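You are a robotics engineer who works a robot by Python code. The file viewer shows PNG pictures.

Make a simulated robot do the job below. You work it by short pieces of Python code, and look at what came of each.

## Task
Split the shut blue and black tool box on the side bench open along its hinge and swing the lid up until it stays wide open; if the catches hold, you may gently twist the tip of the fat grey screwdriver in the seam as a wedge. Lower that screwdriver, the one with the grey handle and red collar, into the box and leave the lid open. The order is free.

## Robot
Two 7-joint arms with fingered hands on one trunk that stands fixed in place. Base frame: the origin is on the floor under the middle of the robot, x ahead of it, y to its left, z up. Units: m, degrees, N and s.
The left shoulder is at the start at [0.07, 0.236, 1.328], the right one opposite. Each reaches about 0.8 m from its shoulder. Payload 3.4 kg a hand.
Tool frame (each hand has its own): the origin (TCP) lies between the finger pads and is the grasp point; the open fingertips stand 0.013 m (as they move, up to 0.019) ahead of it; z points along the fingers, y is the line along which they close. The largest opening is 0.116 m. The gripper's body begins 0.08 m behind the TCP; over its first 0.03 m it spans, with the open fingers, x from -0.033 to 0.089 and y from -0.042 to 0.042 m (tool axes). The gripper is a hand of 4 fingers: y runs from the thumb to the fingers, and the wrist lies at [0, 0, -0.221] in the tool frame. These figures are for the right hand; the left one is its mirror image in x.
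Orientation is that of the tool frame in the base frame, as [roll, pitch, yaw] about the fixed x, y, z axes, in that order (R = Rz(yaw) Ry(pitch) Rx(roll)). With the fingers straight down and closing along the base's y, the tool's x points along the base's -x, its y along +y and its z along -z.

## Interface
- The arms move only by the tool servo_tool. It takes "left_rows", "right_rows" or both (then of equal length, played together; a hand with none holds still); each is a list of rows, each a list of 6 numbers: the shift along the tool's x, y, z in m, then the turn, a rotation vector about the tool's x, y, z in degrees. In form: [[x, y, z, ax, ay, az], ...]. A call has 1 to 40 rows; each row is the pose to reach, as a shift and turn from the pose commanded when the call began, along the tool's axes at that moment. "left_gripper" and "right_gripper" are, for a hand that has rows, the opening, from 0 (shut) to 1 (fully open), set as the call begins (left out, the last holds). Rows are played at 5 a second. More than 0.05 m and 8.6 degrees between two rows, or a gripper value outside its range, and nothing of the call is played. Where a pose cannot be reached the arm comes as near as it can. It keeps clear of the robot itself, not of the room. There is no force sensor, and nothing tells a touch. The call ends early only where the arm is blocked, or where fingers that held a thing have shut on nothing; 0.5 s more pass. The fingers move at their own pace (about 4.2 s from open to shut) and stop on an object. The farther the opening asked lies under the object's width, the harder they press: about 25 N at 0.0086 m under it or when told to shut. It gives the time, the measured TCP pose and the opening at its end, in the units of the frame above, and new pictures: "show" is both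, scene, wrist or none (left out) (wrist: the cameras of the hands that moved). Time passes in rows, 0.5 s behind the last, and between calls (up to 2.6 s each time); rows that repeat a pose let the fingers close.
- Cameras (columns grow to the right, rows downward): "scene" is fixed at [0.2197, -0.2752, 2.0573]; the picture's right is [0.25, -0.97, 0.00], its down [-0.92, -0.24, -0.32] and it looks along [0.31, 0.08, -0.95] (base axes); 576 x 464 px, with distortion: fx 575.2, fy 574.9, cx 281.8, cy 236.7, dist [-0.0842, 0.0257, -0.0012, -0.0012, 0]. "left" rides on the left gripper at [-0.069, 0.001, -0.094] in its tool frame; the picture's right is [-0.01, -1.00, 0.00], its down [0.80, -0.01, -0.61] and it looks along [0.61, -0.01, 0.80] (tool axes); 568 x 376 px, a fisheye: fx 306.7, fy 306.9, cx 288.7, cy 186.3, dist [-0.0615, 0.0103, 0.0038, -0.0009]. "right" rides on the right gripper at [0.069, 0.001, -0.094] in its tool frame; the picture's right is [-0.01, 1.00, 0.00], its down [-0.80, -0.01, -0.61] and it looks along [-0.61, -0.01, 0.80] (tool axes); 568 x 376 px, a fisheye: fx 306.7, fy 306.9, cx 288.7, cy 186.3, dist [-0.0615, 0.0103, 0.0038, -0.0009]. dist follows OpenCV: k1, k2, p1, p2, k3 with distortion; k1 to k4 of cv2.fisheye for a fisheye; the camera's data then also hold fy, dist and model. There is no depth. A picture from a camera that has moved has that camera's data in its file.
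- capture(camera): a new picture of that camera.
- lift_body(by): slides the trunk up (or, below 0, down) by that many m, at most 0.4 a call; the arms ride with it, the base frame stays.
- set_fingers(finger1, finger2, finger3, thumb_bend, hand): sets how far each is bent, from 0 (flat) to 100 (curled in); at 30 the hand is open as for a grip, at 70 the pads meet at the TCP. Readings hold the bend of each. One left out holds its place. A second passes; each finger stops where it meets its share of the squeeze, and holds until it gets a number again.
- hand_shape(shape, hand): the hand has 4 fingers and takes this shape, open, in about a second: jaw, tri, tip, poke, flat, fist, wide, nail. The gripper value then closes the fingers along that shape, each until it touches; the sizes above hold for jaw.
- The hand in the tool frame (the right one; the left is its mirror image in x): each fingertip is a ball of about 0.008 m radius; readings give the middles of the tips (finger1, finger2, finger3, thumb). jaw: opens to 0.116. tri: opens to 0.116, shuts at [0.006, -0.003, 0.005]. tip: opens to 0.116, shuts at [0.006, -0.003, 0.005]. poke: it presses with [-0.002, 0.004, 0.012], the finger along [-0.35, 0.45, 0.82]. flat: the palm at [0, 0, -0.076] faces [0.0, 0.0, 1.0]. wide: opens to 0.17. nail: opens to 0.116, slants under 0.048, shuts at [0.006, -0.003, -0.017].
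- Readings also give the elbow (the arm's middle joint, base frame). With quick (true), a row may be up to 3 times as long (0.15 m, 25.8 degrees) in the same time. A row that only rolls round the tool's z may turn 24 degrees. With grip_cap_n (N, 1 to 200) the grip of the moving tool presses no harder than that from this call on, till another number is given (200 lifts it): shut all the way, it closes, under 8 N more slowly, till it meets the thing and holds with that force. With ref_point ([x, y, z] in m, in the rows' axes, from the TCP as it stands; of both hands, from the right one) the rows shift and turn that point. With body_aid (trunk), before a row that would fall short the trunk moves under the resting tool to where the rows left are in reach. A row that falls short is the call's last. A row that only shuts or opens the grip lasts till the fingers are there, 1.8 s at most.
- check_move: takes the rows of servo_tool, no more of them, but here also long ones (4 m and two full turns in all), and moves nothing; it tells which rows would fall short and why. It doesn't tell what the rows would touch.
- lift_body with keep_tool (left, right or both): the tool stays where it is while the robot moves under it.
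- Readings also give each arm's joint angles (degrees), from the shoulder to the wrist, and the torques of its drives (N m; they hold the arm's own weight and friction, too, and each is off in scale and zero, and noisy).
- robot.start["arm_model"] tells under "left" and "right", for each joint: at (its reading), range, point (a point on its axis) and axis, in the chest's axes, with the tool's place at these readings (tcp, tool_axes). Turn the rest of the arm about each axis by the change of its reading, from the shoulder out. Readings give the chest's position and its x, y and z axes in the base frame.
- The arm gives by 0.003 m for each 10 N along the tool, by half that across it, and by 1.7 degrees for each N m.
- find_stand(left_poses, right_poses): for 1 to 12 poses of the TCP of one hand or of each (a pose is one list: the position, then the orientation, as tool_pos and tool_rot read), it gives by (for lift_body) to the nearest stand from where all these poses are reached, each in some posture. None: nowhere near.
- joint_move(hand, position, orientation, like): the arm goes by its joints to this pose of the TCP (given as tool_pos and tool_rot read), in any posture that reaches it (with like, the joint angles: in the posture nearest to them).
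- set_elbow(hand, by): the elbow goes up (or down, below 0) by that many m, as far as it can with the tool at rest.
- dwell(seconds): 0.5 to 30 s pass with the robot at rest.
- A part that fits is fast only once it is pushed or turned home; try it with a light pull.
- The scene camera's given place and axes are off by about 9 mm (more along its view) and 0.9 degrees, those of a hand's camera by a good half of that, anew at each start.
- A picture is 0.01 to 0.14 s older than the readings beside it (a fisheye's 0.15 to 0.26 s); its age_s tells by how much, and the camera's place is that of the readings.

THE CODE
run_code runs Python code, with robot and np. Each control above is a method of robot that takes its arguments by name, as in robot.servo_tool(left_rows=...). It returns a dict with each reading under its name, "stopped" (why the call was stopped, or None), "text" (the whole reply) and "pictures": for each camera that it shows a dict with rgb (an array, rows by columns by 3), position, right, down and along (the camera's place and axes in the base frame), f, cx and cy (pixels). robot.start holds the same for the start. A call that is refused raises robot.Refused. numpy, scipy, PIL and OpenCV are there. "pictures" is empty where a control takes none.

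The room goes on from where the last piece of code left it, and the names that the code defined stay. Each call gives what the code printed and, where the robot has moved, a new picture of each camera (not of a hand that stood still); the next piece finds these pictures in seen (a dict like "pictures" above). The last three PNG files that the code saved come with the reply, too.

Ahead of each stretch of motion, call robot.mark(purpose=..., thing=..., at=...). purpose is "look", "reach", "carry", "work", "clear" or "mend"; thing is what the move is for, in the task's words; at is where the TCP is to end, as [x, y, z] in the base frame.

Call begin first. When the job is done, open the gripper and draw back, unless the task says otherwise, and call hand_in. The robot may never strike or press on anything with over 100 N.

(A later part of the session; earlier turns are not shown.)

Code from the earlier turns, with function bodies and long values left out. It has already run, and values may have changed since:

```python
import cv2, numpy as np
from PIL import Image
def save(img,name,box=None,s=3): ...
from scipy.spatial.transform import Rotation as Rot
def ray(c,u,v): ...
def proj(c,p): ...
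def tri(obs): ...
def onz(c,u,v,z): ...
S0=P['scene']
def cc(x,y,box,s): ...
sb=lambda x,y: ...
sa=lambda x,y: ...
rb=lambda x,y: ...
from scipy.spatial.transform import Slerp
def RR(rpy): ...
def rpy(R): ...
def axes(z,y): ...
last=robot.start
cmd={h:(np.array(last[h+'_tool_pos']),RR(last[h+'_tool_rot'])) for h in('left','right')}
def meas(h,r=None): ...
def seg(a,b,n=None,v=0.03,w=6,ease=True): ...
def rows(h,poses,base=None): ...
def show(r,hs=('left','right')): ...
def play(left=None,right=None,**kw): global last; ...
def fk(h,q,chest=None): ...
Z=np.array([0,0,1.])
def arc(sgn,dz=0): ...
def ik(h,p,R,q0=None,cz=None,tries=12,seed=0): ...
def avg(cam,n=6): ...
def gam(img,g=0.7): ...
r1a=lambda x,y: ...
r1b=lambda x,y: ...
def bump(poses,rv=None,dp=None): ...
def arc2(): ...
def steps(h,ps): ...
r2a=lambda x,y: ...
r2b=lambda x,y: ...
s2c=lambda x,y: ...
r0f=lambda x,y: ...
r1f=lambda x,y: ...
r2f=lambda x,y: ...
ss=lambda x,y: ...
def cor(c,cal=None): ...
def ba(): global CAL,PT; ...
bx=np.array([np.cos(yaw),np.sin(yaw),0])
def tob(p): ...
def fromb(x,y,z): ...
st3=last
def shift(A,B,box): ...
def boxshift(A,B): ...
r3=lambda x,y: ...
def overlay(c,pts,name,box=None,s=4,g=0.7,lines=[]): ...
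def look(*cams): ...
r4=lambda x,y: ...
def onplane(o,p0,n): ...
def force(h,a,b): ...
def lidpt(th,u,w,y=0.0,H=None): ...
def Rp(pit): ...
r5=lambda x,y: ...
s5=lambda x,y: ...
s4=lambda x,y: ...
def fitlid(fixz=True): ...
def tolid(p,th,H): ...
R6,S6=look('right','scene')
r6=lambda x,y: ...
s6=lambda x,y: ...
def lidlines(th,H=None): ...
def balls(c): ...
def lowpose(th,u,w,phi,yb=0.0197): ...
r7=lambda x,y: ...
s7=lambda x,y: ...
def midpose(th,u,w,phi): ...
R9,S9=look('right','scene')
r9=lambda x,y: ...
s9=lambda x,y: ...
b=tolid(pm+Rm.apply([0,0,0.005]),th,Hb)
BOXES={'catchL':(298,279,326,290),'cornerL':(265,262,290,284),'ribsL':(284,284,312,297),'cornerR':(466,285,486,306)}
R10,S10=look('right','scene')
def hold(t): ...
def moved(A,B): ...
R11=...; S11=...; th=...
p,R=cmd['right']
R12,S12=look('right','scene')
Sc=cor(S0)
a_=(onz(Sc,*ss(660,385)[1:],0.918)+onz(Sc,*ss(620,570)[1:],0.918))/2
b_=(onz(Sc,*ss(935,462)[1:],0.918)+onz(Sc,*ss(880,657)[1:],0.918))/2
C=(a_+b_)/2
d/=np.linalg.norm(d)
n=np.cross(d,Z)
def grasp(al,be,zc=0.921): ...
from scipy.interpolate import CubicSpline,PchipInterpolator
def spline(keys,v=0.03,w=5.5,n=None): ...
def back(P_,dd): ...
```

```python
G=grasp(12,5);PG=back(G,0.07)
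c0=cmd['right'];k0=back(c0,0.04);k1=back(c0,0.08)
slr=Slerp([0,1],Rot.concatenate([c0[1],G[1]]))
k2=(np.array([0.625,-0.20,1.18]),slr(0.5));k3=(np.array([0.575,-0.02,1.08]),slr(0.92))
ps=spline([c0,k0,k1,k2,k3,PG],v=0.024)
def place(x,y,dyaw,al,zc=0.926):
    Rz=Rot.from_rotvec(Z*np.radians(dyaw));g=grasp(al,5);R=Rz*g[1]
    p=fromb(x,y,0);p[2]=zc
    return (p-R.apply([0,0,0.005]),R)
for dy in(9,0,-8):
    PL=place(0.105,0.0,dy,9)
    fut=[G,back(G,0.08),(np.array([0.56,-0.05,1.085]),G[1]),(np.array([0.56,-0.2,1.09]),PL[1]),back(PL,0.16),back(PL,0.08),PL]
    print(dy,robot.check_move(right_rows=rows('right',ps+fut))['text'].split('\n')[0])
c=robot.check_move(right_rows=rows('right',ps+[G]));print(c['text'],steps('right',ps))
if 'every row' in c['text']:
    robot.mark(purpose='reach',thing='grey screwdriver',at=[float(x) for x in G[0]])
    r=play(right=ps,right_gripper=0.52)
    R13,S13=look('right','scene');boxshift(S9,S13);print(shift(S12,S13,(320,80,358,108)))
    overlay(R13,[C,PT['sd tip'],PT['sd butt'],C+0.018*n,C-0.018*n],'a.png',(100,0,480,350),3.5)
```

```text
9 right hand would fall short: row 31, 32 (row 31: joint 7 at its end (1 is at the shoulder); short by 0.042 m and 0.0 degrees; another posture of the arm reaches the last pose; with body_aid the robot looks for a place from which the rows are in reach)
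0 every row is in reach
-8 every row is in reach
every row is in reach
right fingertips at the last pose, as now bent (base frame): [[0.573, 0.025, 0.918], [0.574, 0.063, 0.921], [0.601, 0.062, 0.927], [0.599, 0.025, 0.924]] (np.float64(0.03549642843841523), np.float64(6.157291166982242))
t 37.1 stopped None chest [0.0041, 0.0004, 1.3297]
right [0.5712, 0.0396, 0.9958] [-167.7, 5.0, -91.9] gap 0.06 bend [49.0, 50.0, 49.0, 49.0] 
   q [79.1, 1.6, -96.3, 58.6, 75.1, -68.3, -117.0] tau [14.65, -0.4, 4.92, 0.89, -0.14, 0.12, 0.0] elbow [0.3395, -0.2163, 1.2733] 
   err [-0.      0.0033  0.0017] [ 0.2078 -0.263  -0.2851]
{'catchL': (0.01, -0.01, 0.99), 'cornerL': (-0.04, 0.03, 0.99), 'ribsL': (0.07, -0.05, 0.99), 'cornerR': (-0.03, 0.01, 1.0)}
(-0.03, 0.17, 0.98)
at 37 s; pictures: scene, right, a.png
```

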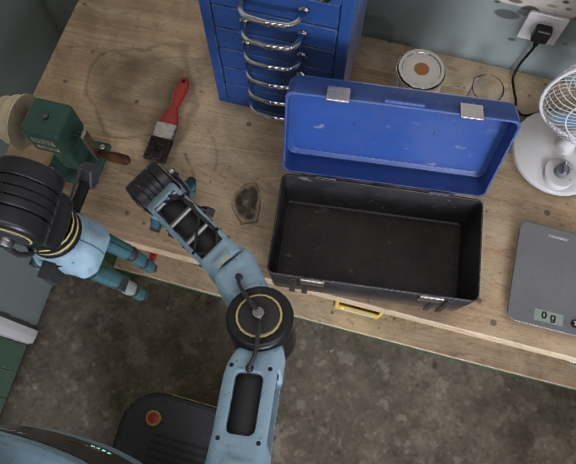

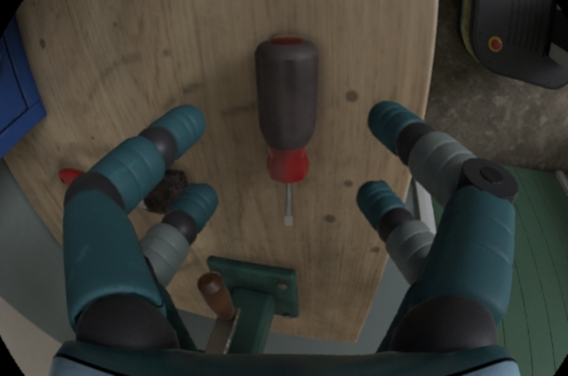

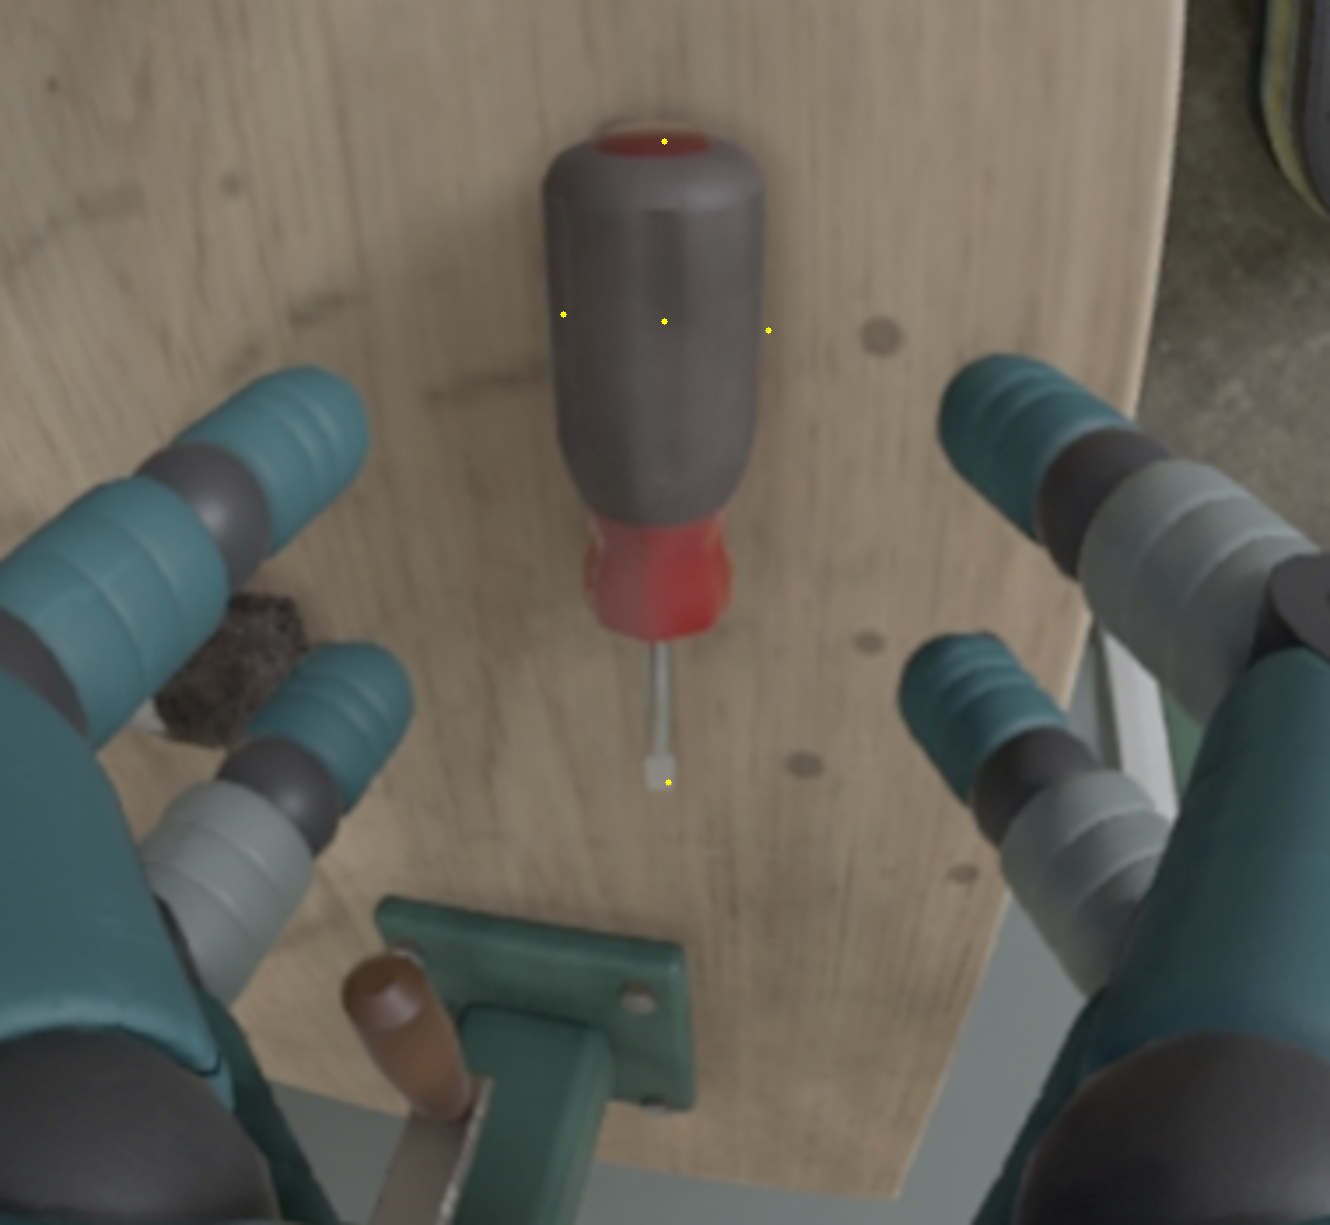

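```python
C=C+0.0018*n
G=grasp(12,5,0.9205);o_=np.array([0,-0.0025,-0.001]);Gc=(G[0]+o_,G[1])
r=play(right=seg(cmd['right'],Gc,n=6))
p,R=meas('right');bl=p+R.apply(last['right_fingertips']);print(bl,p-G[0])
if np.linalg.norm(p-G[0])<0.004 and not r['stopped']:
    r=play(right=[Gc],right_gripper=0,grip_cap_n=15)
R14,S14=look('right','scene');print(balls(R14))
save(gam(R14['rgb']),'a.png',(100,0,480,350),3.5)
```

```text
t 38.7 stopped None chest [0.004, 0.0006, 1.3297]
right [0.5895, 0.0424, 0.9256] [-167.8, 5.1, -91.8] gap 0.06 bend [49.0, 50.0, 49.0, 49.0] 
   q [70.4, -9.0, -96.2, 34.8, 74.4, -60.7, -128.7] tau [13.8, -2.36, 2.98, 0.58, -0.19, 0.21, 0.06] elbow [0.3214, -0.1662, 1.2382] 
   err [0.0017 0.0034 0.0012] [ 0.311  -0.1662 -0.1767]
[[0.5532 0.0263 0.9109]
 [0.5533 0.0642 0.9141]
 [0.6284 0.06   0.9307]
 [0.6279 0.0232 0.9278]] [0.0017 0.0009 0.0002]
t 40.8 stopped None chest [0.0039, 0.0006, 1.3297]
right [0.5893, 0.0428, 0.9255] [-167.7, 5.0, -91.8] gap 0.0303 bend [58.0, 59.0, 62.0, 60.0] 
   q [70.4, -9.1, -96.3, 34.8, 74.3, -60.7, -128.6] tau [14.17, -2.34, 3.1, 0.88, -0.09, 0.11, 0.03] elbow [0.3214, -0.1662, 1.2382] 
   err [0.0015 0.0038 0.0011] [ 0.2081 -0.2628 -0.1851]
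[[0.5658 0.0266 0.9139]
 [0.5674 0.0632 0.9168]
 [0.6105 0.0607 0.9281]
 [0.6103 0.024  0.9247]]
at 41 s; pictures: scene, right, a.png
```

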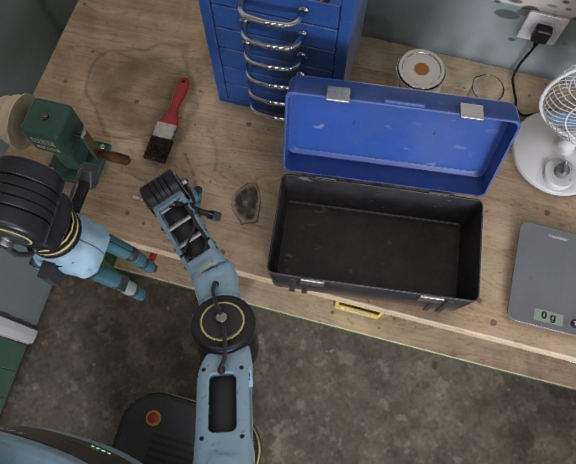

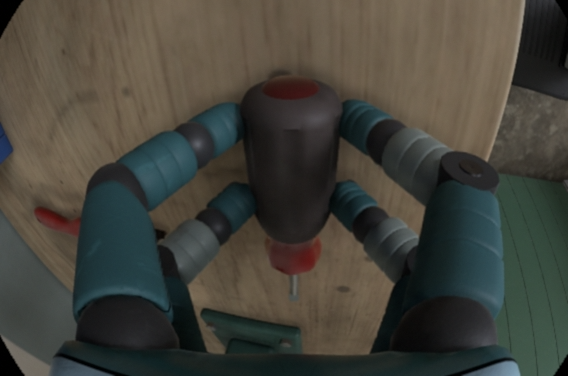

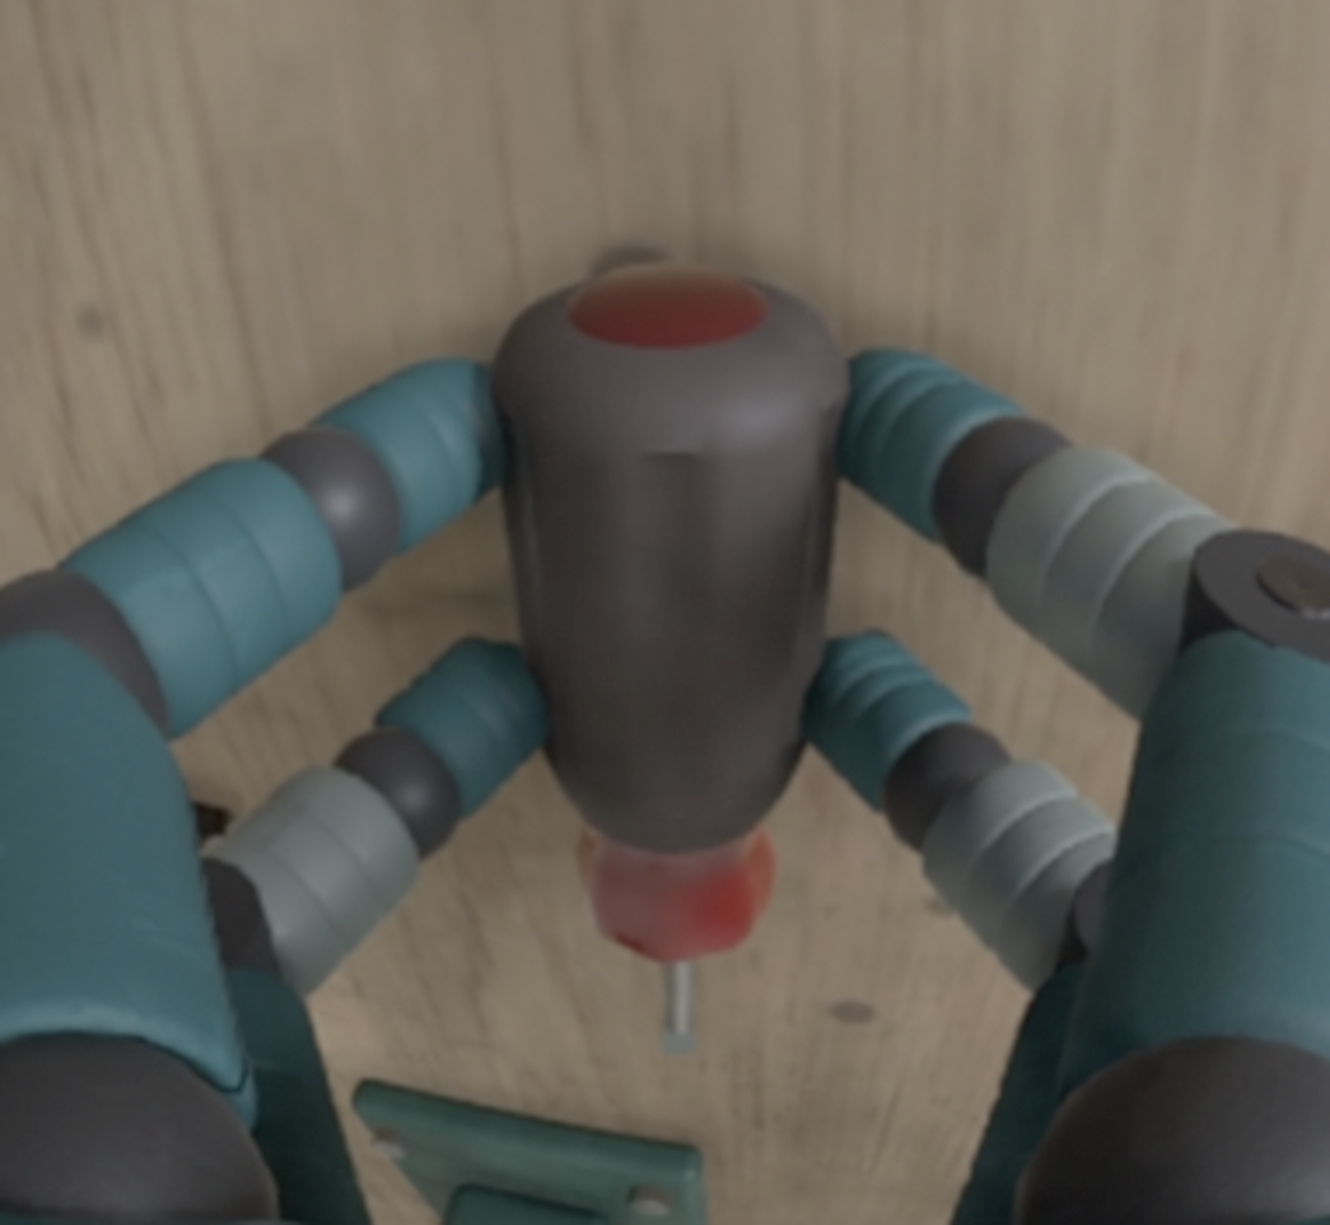

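```python
def T_(*os_): 
    p,e=tri([(cor(o[0]),o[1],o[2]) for o in os_]);return p,tob(p),e
s10=lambda x,y:(S10,*cc(x,y,(220,40),4))
r10=lambda x,y:(R10,*cc(x,y,(130,0),3));r12=lambda x,y:(R12,*cc(x,y,(130,0),3))
print('corner',T_(s9(176,547),r9(1108,660),r7(1341,808)))
print('corner',T_(s9(176,547),r7(1341,808)))
for z in(0.902,0.905,0.908):
    print(z,[tob(onz(cor(o[0]),o[1],o[2],z)).round(4)[:2] for o in(r6(1152,30),r6(1125,310),r5(1017,50),r5(990,310),s9(400,580),s9(900,645))])
    print('  spots',[tob(onz(cor(o[0]),o[1],o[2],z)).round(4)[:2] for o in(r6(1290,155),(R6,*cc(1247,465,(180,0),3.5)),r6(1318,812),s10(273,860),s10(523,923),s10(362,745))])
save(gam(S14['rgb'],0.5),'a.png',(255,160,495,320),5.5)
save(gam(R6['rgb'],0.45),'b.png',(360,0,568,280),4.5)
```

```text
corner (array([ 0.6747, -0.1648,  0.9083]), array([ 0.1942,  0.1834, -0.1172]), [0.0005, 0.0022, 0.002])
corner (array([ 0.6762, -0.1646,  0.9051]), array([ 0.1957,  0.1833, -0.1204]), [0.0002, 0.0002])
0.902 [array([ 0.1989, -0.069 ]), array([0.1936, 0.0395]), array([ 0.1983, -0.0496]), array([0.1973, 0.0483]), array([0.1962, 0.0746]), array([ 0.1987, -0.1666])]
  spots [array([ 0.136 , -0.0404]), array([0.0614, 0.0342]), array([0.0435, 0.1659]), array([0.0772, 0.1676]), array([0.0624, 0.0338]), array([0.1477, 0.13  ])]
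0.905 [array([ 0.1968, -0.0689]), array([0.1916, 0.0385]), array([ 0.1949, -0.0498]), array([0.1939, 0.047 ]), array([0.195 , 0.0748]), array([ 0.1975, -0.1658])]
  spots [array([ 0.1345, -0.0406]), array([0.0606, 0.0333]), array([0.0428, 0.1638]), array([0.0763, 0.1675]), array([0.0616, 0.034 ]), array([0.1466, 0.1299])]
0.908 [array([ 0.1948, -0.0689]), array([0.1896, 0.0376]), array([ 0.1915, -0.05  ]), array([0.1905, 0.0457]), array([0.1938, 0.0749]), array([ 0.1963, -0.1651])]
  spots [array([ 0.133 , -0.0408]), array([0.0598, 0.0324]), array([0.0422, 0.1617]), array([0.0754, 0.1674]), array([0.0607, 0.0342]), array([0.1455, 0.1299])]
at 41 s; pictures: a.png, b.png
```

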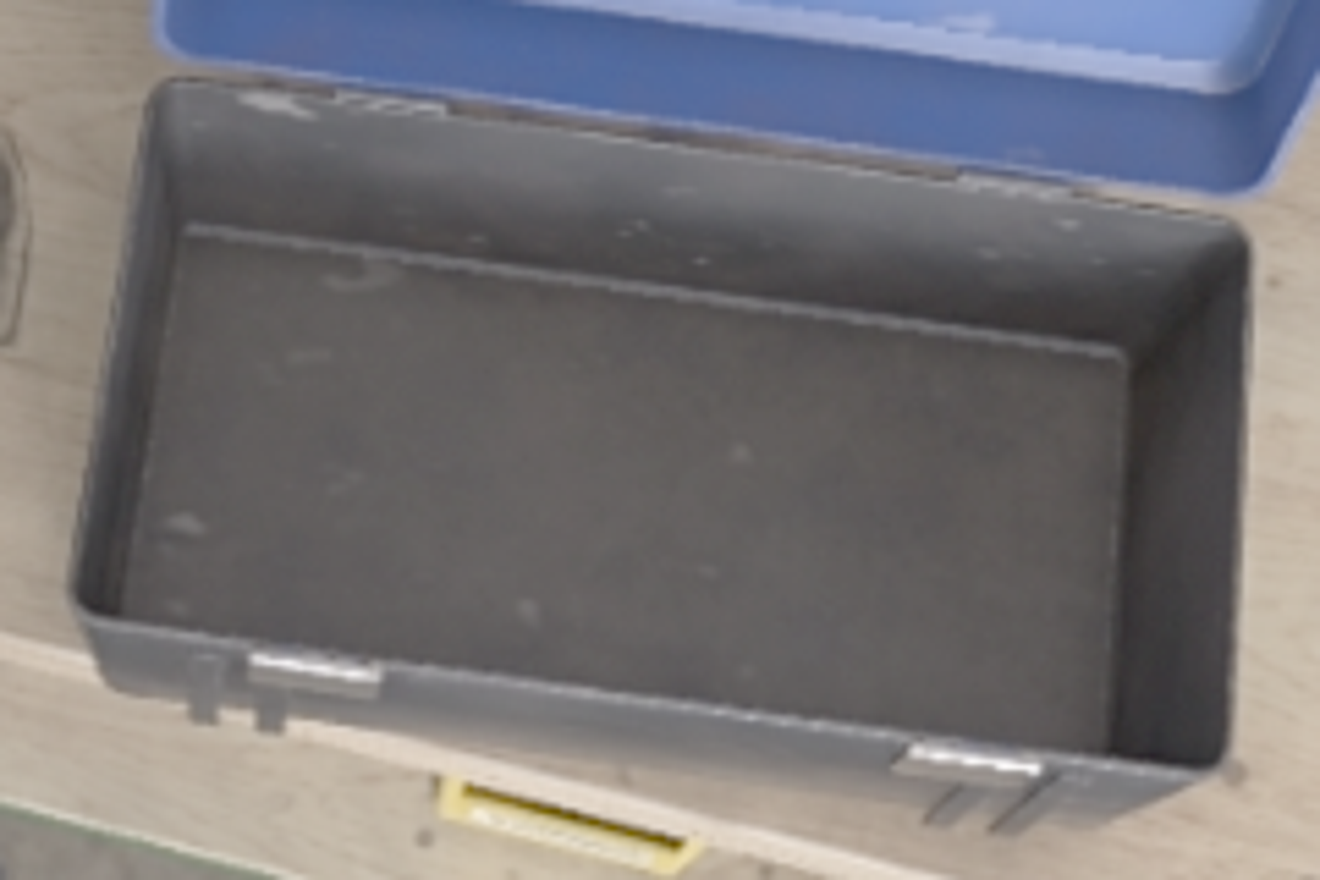

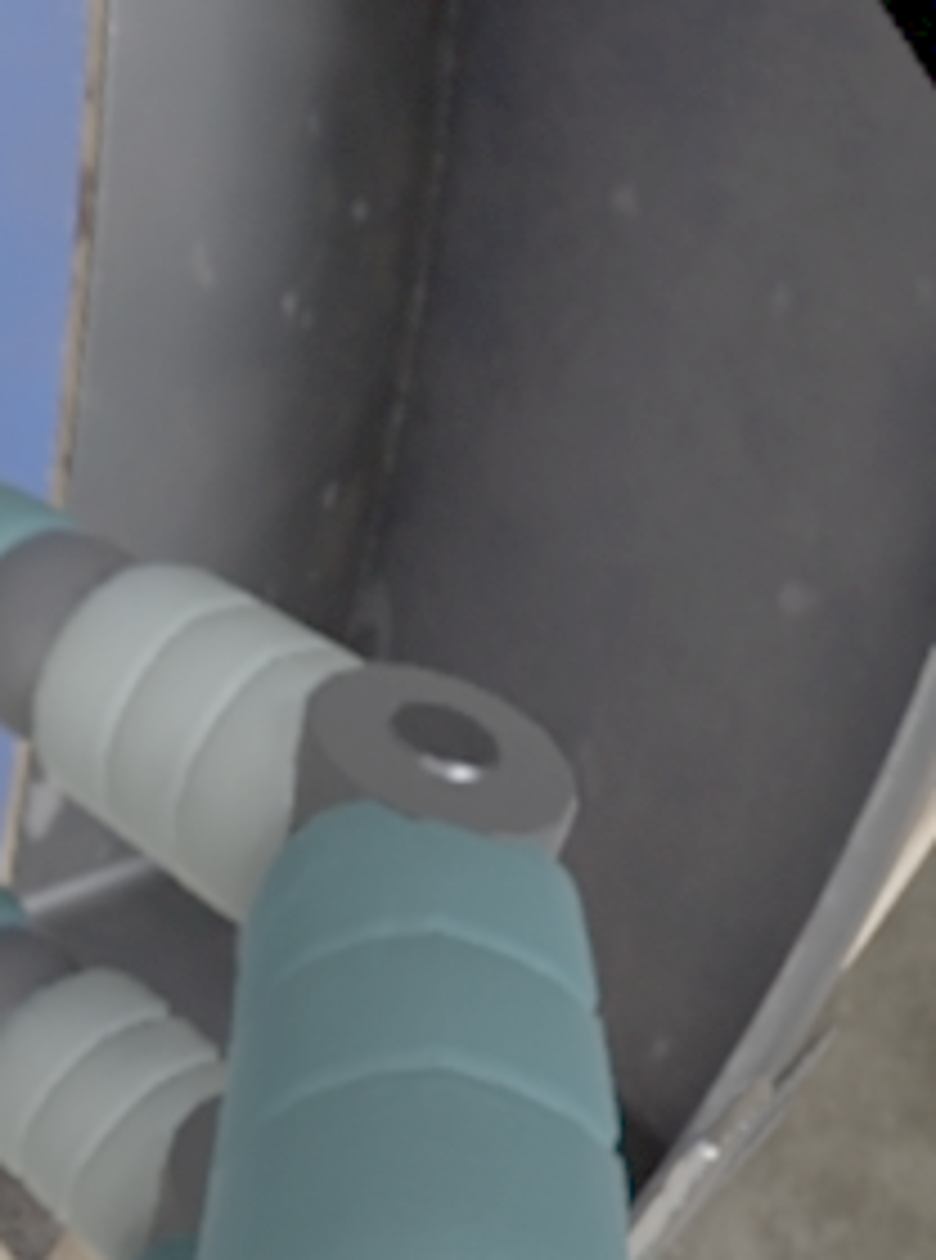

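```python
PL=place(0.108,-0.005,-2,9,0.9235);print(PL[0])
c0=cmd['right'];slr=Slerp([0,1],Rot.concatenate([c0[1],PL[1]]))
keys=[c0,(np.array([0.58,0.03,0.985]),slr(0.02)),(np.array([0.573,-0.08,1.075]),slr(0.25)),(np.array([0.578,-0.2,1.095]),slr(0.6)),(np.array([0.592,-0.32,1.08]),slr(0.9)),(np.array([0.602,-0.362,1.01]),slr(1)),(PL[0]+[0,0,0.014],PL[1])]
ps=spline(keys,v=0.022)
tipT=meas('right')[1].inv().apply(np.array([PT['sd tip'],PT['sd butt']])-meas('right')[0])
print(np.array([tob(p+R.apply(tipT)).ravel() for p,R in ps]).round(3))
c=robot.check_move(right_rows=rows('right',ps+[PL]));print(c['text'],steps('right',ps))
if 'every row' in c['text']:
    robot.mark(purpose='carry',thing='grey screwdriver',at=[float(x) for x in PL[0]])
    r=play(right=ps)
    R15,S15=look('right','scene');boxshift(S9,S15);print(balls(R15),shift(R14,R15,(255,75,330,135)),shift(R14,R15,(270,225,318,275)))
    save(gam(R15['rgb']),'a.png',None,2.5)
```

```text
[ 0.6108 -0.3624  0.9284]
[[ 0.149  0.515 -0.1    0.123  0.363 -0.098]
 [ 0.147  0.514 -0.086  0.121  0.362 -0.085]
 [ 0.144  0.512 -0.072  0.118  0.36  -0.07 ]
 [ 0.142  0.509 -0.056  0.116  0.357 -0.055]
 [ 0.14   0.504 -0.042  0.114  0.352 -0.04 ]
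 [ 0.138  0.494 -0.025  0.111  0.342 -0.024]
 [ 0.135  0.479 -0.009  0.108  0.327 -0.007]
 [ 0.131  0.459  0.008  0.104  0.308  0.01 ]
 [ 0.127  0.436  0.023  0.1    0.285  0.025]
 [ 0.124  0.412  0.035  0.097  0.26   0.036]
 [ 0.121  0.388  0.042  0.094  0.237  0.044]
 [ 0.119  0.362  0.049  0.091  0.211  0.051]
 [ 0.117  0.334  0.054  0.089  0.183  0.056]
 [ 0.116  0.306  0.058  0.087  0.154  0.06 ]
 [ 0.114  0.278  0.06   0.085  0.126  0.061]
 [ 0.113  0.248  0.059  0.084  0.097  0.06 ]
 [ 0.113  0.218  0.056  0.083  0.067  0.058]
 [ 0.114  0.191  0.052  0.083  0.04   0.054]
 [ 0.114  0.167  0.047  0.084  0.016  0.049]
 [ 0.115  0.15   0.04   0.085 -0.001  0.042]
 [ 0.116  0.134  0.023  0.085 -0.017  0.024]
 [ 0.118  0.121  0.     0.087 -0.03   0.002]
 [ 0.12   0.115 -0.021  0.088 -0.036 -0.019]
 [ 0.122  0.114 -0.038  0.091 -0.036 -0.036]
 [ 0.124  0.114 -0.054  0.093 -0.037 -0.052]
 [ 0.126  0.114 -0.069  0.095 -0.037 -0.067]
 [ 0.127  0.113 -0.082  0.096 -0.037 -0.08 ]
 [ 0.129  0.113 -0.093  0.098 -0.038 -0.091]]
every row is in reach
right fingertips at the last pose, as now bent (base frame): [[0.586, -0.377, 0.918], [0.589, -0.34, 0.921], [0.632, -0.343, 0.929], [0.631, -0.38, 0.926]] (np.float64(0.03006565655056023), np.float64(0.31538955878186425))
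t 47.6 stopped None chest [0.0045, -0.0015, 1.3291]
right [0.6105, -0.3609, 0.9429] [-170.8, 5.2, -93.9] gap 0.0302 bend [58.0, 59.0, 62.0, 60.0] 
   q [73.0, 41.9, -92.5, 51.2, 91.8, -61.0, -167.1] tau [14.99, 2.45, 4.56, 0.49, -0.01, 0.18, 0.05] elbow [0.2821, -0.3961, 1.2608] 
   err [-0.0003  0.0015  0.0005] [ 0.3102 -0.1878 -0.033 ]
{'catchL': (-0.03, -0.03, 0.99), 'cornerL': (-0.06, 0.03, 1.0), 'ribsL': (-0.02, 0.04, 1.0), 'cornerR': (-0.04, -0.0, 1.0)}
[[ 0.5859 -0.3763  0.9324]
 [ 0.5889 -0.3397  0.9355]
 [ 0.6324 -0.3437  0.9445]
 [ 0.6309 -0.3803  0.9409]] (-12.79, -0.11, 0.58) (-18.23, -14.64, 0.58)
at 48 s; pictures: scene, right, a.png
```

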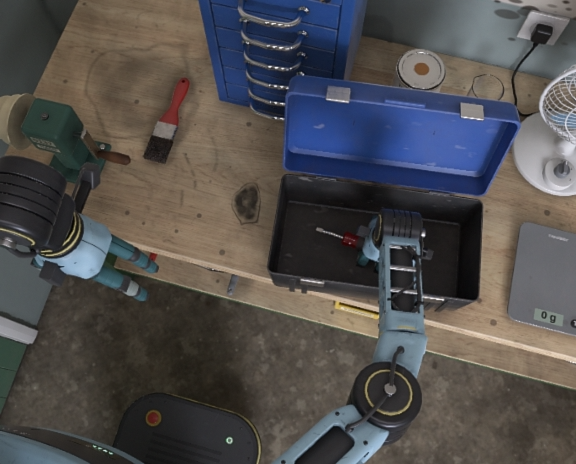

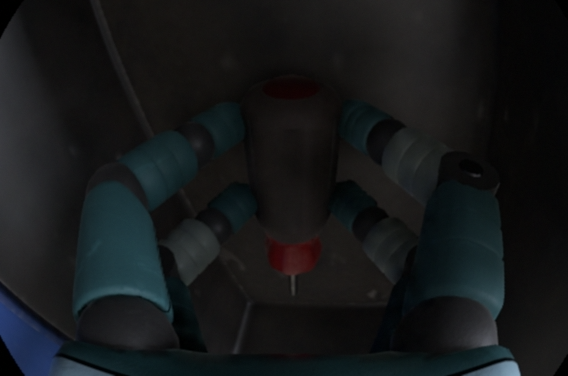

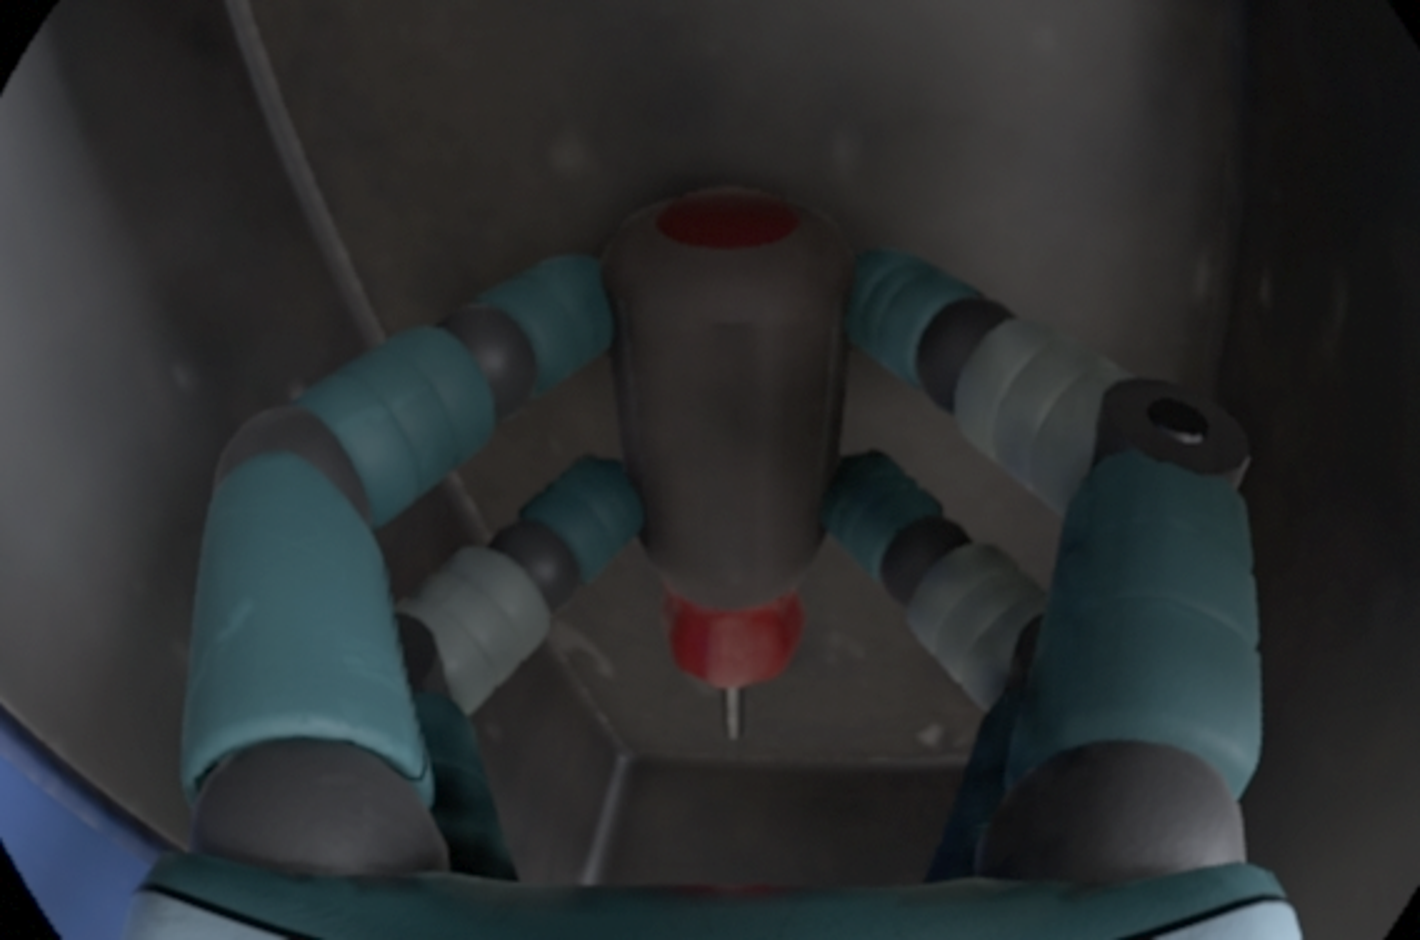

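```python
r15=lambda x,y:(R15,*cc(x,y,(0,0),2.5));s14=lambda x,y:(S14,*cc(x,y,(255,160),5.5))
f1=T_(r15(570,155),r6(1290,155),s14(742,452));f2=T_(r15(930,735),s14(185,524));print(f1,f2)
zf=(f1[0][2]+f2[0][2])/2
if abs(zf-0.903)<0.004:
    c0=cmd['right'];E=(PL[0]-[0,0,0.001],PL[1])
    r=play(right=[(c0[0]+(E[0]-c0[0])*s,E[1]) for s in(0.4,0.7,0.9,1)])
    R16,=look('right');print(balls(R16))
    if not r['stopped']:
        robot.mark(purpose='clear',thing='grey screwdriver',at=[0.47,-0.38,1.17])
        r=play(right=[E],right_gripper=0.45)
    R17,S17=look('right','scene');boxshift(S9,S17)
    Image.fromarray(np.hstack([gam(c['rgb'][40:320,190:400],0.55) for c in(R15,R16,R17)])).resize((int(630*2.4),int(280*2.4)),Image.BICUBIC).save('b.png')
```

```text
(array([ 0.6407, -0.3941,  0.9096]), array([ 0.1331, -0.0403, -0.1159]), [0.0007, 0.0011, 0.0012]) (array([ 0.5596, -0.1953,  0.9046]), array([ 0.0763,  0.1667, -0.1209]), [0.0003, 0.0003])
at 48 s; pictures: none, as the robot has not moved
```

```python
r6b=lambda x,y:(R6,*cc(x,y,(360,0),4.5))
for nm,os_ in {'A':(r15(570,155),r6b(624,200),s14(742,452)),'B':(r15(845,152),r6b(781,297),s14(708,572)),'C':(r15(1043,38),r6b(928,285),s14(748,672)),'corner':(r15(627,757),s14(188,228),r7(1341,808)),'wallspot':(r15(183,375),r6b(360,210),s14(702,261))}.items():
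    print(nm,T_(*os_),T_(os_[0],os_[-1])[0],T_(os_[0],os_[1])[0])
for z in(0.902,0.905,0.908,0.911):
    f=lambda o:tob(onz(cor(o[0]),o[1],o[2],z)).round(4)[:2]
    print(z,[f(o) for o in(r15(570,155),r15(845,152),r15(1043,38),r15(930,735))],'|',[f(o) for o in(s14(742,452),s14(708,572),s14(748,672),s14(185,524))])
    print('   edges',[f(o) for o in(r15(250,10),r15(322,200),r15(1225,100),r15(1205,350),r15(800,760))])
save(gam(R15['rgb'],0.45),'a.png',None,2.5)
```

```text
A (array([ 0.6407, -0.3941,  0.9096]), array([ 0.1331, -0.0402, -0.1159]), [0.0007, 0.0011, 0.0012]) [ 0.6407 -0.3939  0.9108] [ 0.6378 -0.3953  0.9146]
B (array([ 0.5926, -0.3921,  0.9069]), array([ 0.0856, -0.0325, -0.1186]), [0.0012, 0.0014, 0.0002]) [ 0.5927 -0.3915  0.9079] [ 0.5924 -0.3924  0.9078]
C (array([ 0.5589, -0.4149,  0.9039]), array([ 0.0494, -0.0512, -0.1216]), [0.0019, 0.0018, 0.0004]) [ 0.5593 -0.4141  0.9054] [ 0.5588 -0.4146  0.9026]
corner (array([ 0.6742, -0.1657,  0.9085]), array([ 0.1936,  0.1825, -0.117 ]), [0.0015, 0.0013, 0.0015]) [ 0.6716 -0.1706  0.9116] [ 0.6739 -0.165   0.9092]
wallspot (array([ 0.7011, -0.3679,  0.9487]), array([ 0.1961, -0.0214, -0.0768]), [0.0152, 0.0079, 0.0085]) [ 0.7056 -0.3692  0.949 ] [ 0.6867 -0.3781  0.9642]
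0.902 [array([ 0.1362, -0.0376]), array([ 0.0866, -0.0298]), array([ 0.0497, -0.049 ]), array([0.0766, 0.1718])] | [array([ 0.137 , -0.0415]), array([ 0.0872, -0.033 ]), array([ 0.0503, -0.0517]), array([0.0768, 0.1668])]
   edges [array([ 0.1977, -0.0931]), array([ 0.1976, -0.0435]), array([ 0.0143, -0.0389]), array([0.0136, 0.0158]), array([0.126 , 0.1919])]
0.905 [array([ 0.1349, -0.0384]), array([ 0.0864, -0.0308]), array([ 0.0503, -0.0495]), array([0.0766, 0.1661])] | [array([ 0.136 , -0.0411]), array([ 0.0862, -0.0326]), array([ 0.0494, -0.0513]), array([0.0759, 0.1667])]
   edges [array([ 0.1949, -0.0926]), array([ 0.1948, -0.0442]), array([ 0.0158, -0.0396]), array([0.0151, 0.0138]), array([0.1249, 0.1857])]
0.908 [array([ 0.1335, -0.0392]), array([ 0.0862, -0.0318]), array([ 0.051 , -0.0501]), array([0.0767, 0.1604])] | [array([ 0.1349, -0.0406]), array([ 0.0853, -0.0322]), array([ 0.0486, -0.0508]), array([0.075 , 0.1665])]
   edges [array([ 0.1921, -0.0921]), array([ 0.1921, -0.0449]), array([ 0.0173, -0.0404]), array([0.0166, 0.0118]), array([0.1238, 0.1796])]
0.911 [array([ 0.1322, -0.04  ]), array([ 0.086 , -0.0328]), array([ 0.0517, -0.0506]), array([0.0767, 0.1548])] | [array([ 0.1339, -0.0402]), array([ 0.0844, -0.0318]), array([ 0.0478, -0.0504]), array([0.0741, 0.1664])]
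   edges [array([ 0.1894, -0.0916]), array([ 0.1893, -0.0455]), array([ 0.0188, -0.0412]), array([0.0181, 0.0097]), array([0.1226, 0.1735])]
at 48 s; pictures: a.png
```

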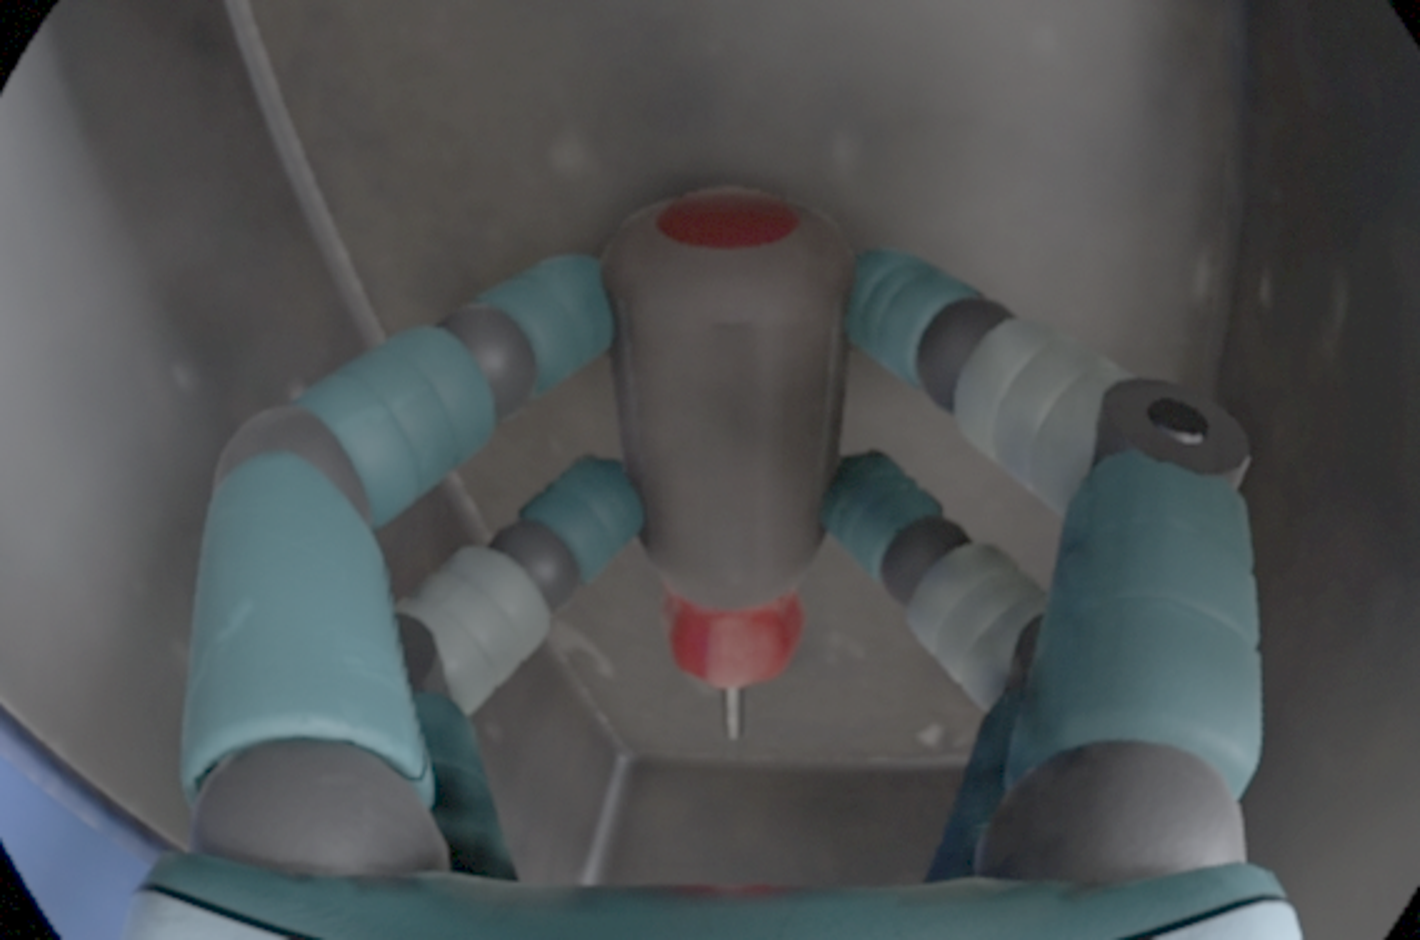

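```python
c0=cmd['right'];E=(PL[0]-[0,0,0.0007],PL[1]);stb=last
r=play(right=[(c0[0]+(E[0]-c0[0])*s,E[1]) for s in(0.4,0.7,0.9,1)])
R16,=look('right');print(balls(R16),force('right',stb,last))
if not r['stopped']:
    robot.mark(purpose='clear',thing='grey screwdriver',at=[0.43,-0.40,1.17])
    r=play(right=[E],right_gripper=0.45)
R17,S17=look('right','scene');boxshift(S9,S17)
Image.fromarray(np.hstack([gam(c['rgb'][40:320,190:400],0.55) for c in(R15,R16,R17)])).resize((int(630*2.4),int(280*2.4)),Image.BICUBIC).save('b.png')
```

```text
t 48.9 stopped None chest [0.0034, -0.0011, 1.328]
right [0.6095, -0.3603, 0.9281] [-170.8, 5.2, -93.9] gap 0.0302 bend [58.0, 59.0, 62.0, 60.0] 
   q [71.2, 40.3, -92.1, 48.6, 91.9, -59.6, -168.3] tau [12.03, 1.27, 3.82, 0.18, 0.15, 0.04, -0.02] elbow [0.2877, -0.3908, 1.2531] 
   err [-0.0013  0.0021  0.0004] [ 0.3102 -0.1878 -0.033 ]
[[ 0.5849 -0.3757  0.9176]
 [ 0.5879 -0.3391  0.9207]
 [ 0.6314 -0.3431  0.9297]
 [ 0.6299 -0.3797  0.9261]] [ 0.2966  0.8556 -5.3853]
t 50.0 stopped None chest [0.0036, -0.0009, 1.3281]
right [0.611, -0.3602, 0.9283] [-170.8, 5.2, -93.9] gap 0.0524 bend [51.0, 51.0, 52.0, 52.0] 
   q [71.1, 40.3, -92.1, 48.4, 92.0, -59.5, -168.5] tau [14.1, 2.05, 4.12, -0.21, 0.04, 0.11, -0.03] elbow [0.2877, -0.3908, 1.2531] 
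   err [0.0002 0.0022 0.0006] [ 0.3102 -0.1878 -0.033 ]
{'catchL': (-0.29, -0.05, 0.99), 'cornerL': (-0.29, 0.03, 1.0), 'ribsL': (-0.3, 0.05, 1.0), 'cornerR': (-0.29, -0.04, 1.0)}
at 50 s; pictures: scene, right, b.png
```

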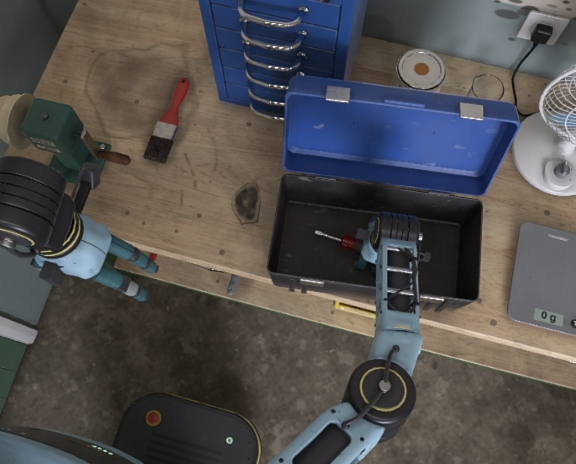

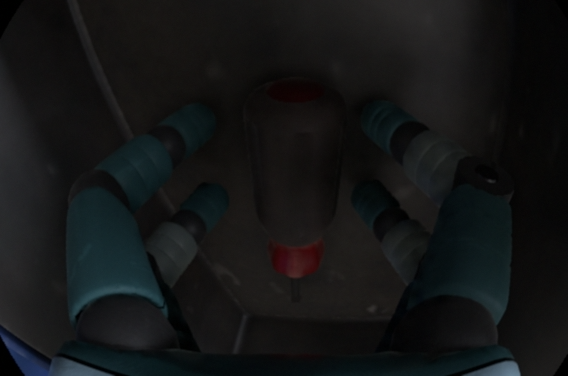

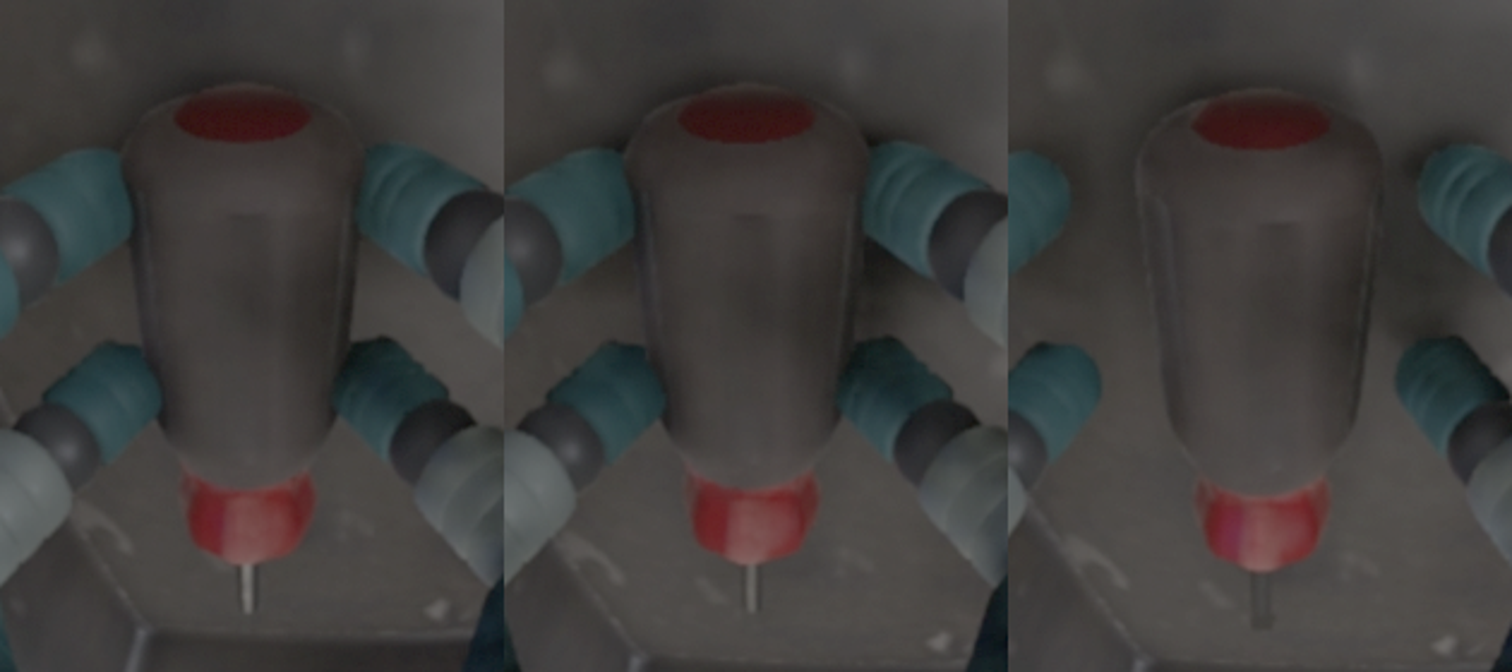

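```python
c0=cmd['right'];U=back(c0,0.16);End=(np.array([0.41,-0.39,1.18]),c0[1])
p1=seg(c0,U,n=7);p2=seg(U,End,n=10)
c=robot.check_move(right_rows=rows('right',p1+p2));print(c['text'])
if 'every row' in c['text']:
    robot.mark(purpose='clear',thing='tool box',at=[0.41,-0.39,1.18])
    r=play(right=p1)
    if not r['stopped']: r=play(right=p2,right_gripper=1.0)
    S18,=look('scene');boxshift(S9,S18);print('lid',shift(S12,S18,(320,80,358,108)))
    print({k:shift(S0,S18,b) for k,b in{'brush':(140,72,195,168),'grinder':(25,98,132,168),'scale':(508,225,558,330),'can':(398,46,446,80),'beaker':(470,70,508,98),'fan':(525,110,560,195),'cab':(205,16,280,100),'ribs':(284,288,312,299)}.items()})
    save(gam(S18['rgb'],0.8),'a.png',None,2.5)
```

```text
every row is in reach
right fingertips at the last pose, as now bent (base frame): [[0.374, -0.405, 1.167], [0.376, -0.367, 1.17], [0.444, -0.372, 1.181], [0.441, -0.409, 1.179]]
t 52.0 stopped None chest [0.0035, -0.0011, 1.3285]
right [0.5828, -0.3715, 1.0849] [-170.8, 5.2, -93.9] gap 0.0524 bend [52.0, 52.0, 52.0, 52.0] 
   q [86.8, 56.6, -89.5, 73.4, 90.5, -76.8, -159.0] tau [12.59, 0.02, 5.65, 0.1, 0.04, 0.06, -0.04] elbow [0.2458, -0.4488, 1.3193] 
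   err [-0.002   0.0026 -0.0003] [ 0.3102 -0.1878 -0.033 ]
t 54.6 stopped None chest [0.0031, -0.0016, 1.3285]
right [0.4086, -0.3904, 1.1782] [-170.7, 5.2, -93.9] gap 0.1156 bend [30.0, 30.0, 30.0, 28.0] 
   q [92.7, 91.8, -79.9, 117.1, 95.6, -90.7, -149.7] tau [6.15, -0.83, 5.69, -0.33, 0.02, 0.09, -0.01] elbow [0.09, -0.5102, 1.3336] 
   err [-0.0014 -0.0004 -0.0018] [ 0.3034 -0.2872 -0.0417]
{'catchL': (-0.25, -0.06, 0.99), 'cornerL': (-0.28, 0.02, 1.0), 'ribsL': (-0.28, 0.05, 1.0), 'cornerR': (-0.29, -0.02, 1.0)}
lid (-0.36, -0.09, 0.97)
{'brush': (-0.03, -0.07, 0.99), 'grinder': (0.01, -0.01, 1.0), 'scale': (-0.01, -0.01, 1.0), 'can': (-0.02, -0.06, 0.98), 'beaker': (0.0, -0.02, 0.99), 'fan': (0.01, 0.04, 1.0), 'cab': (-0.01, -0.02, 0.97), 'ribs': (0.22, -2.58, 0.98)}
at 55 s; pictures: scene, right, a.png
```

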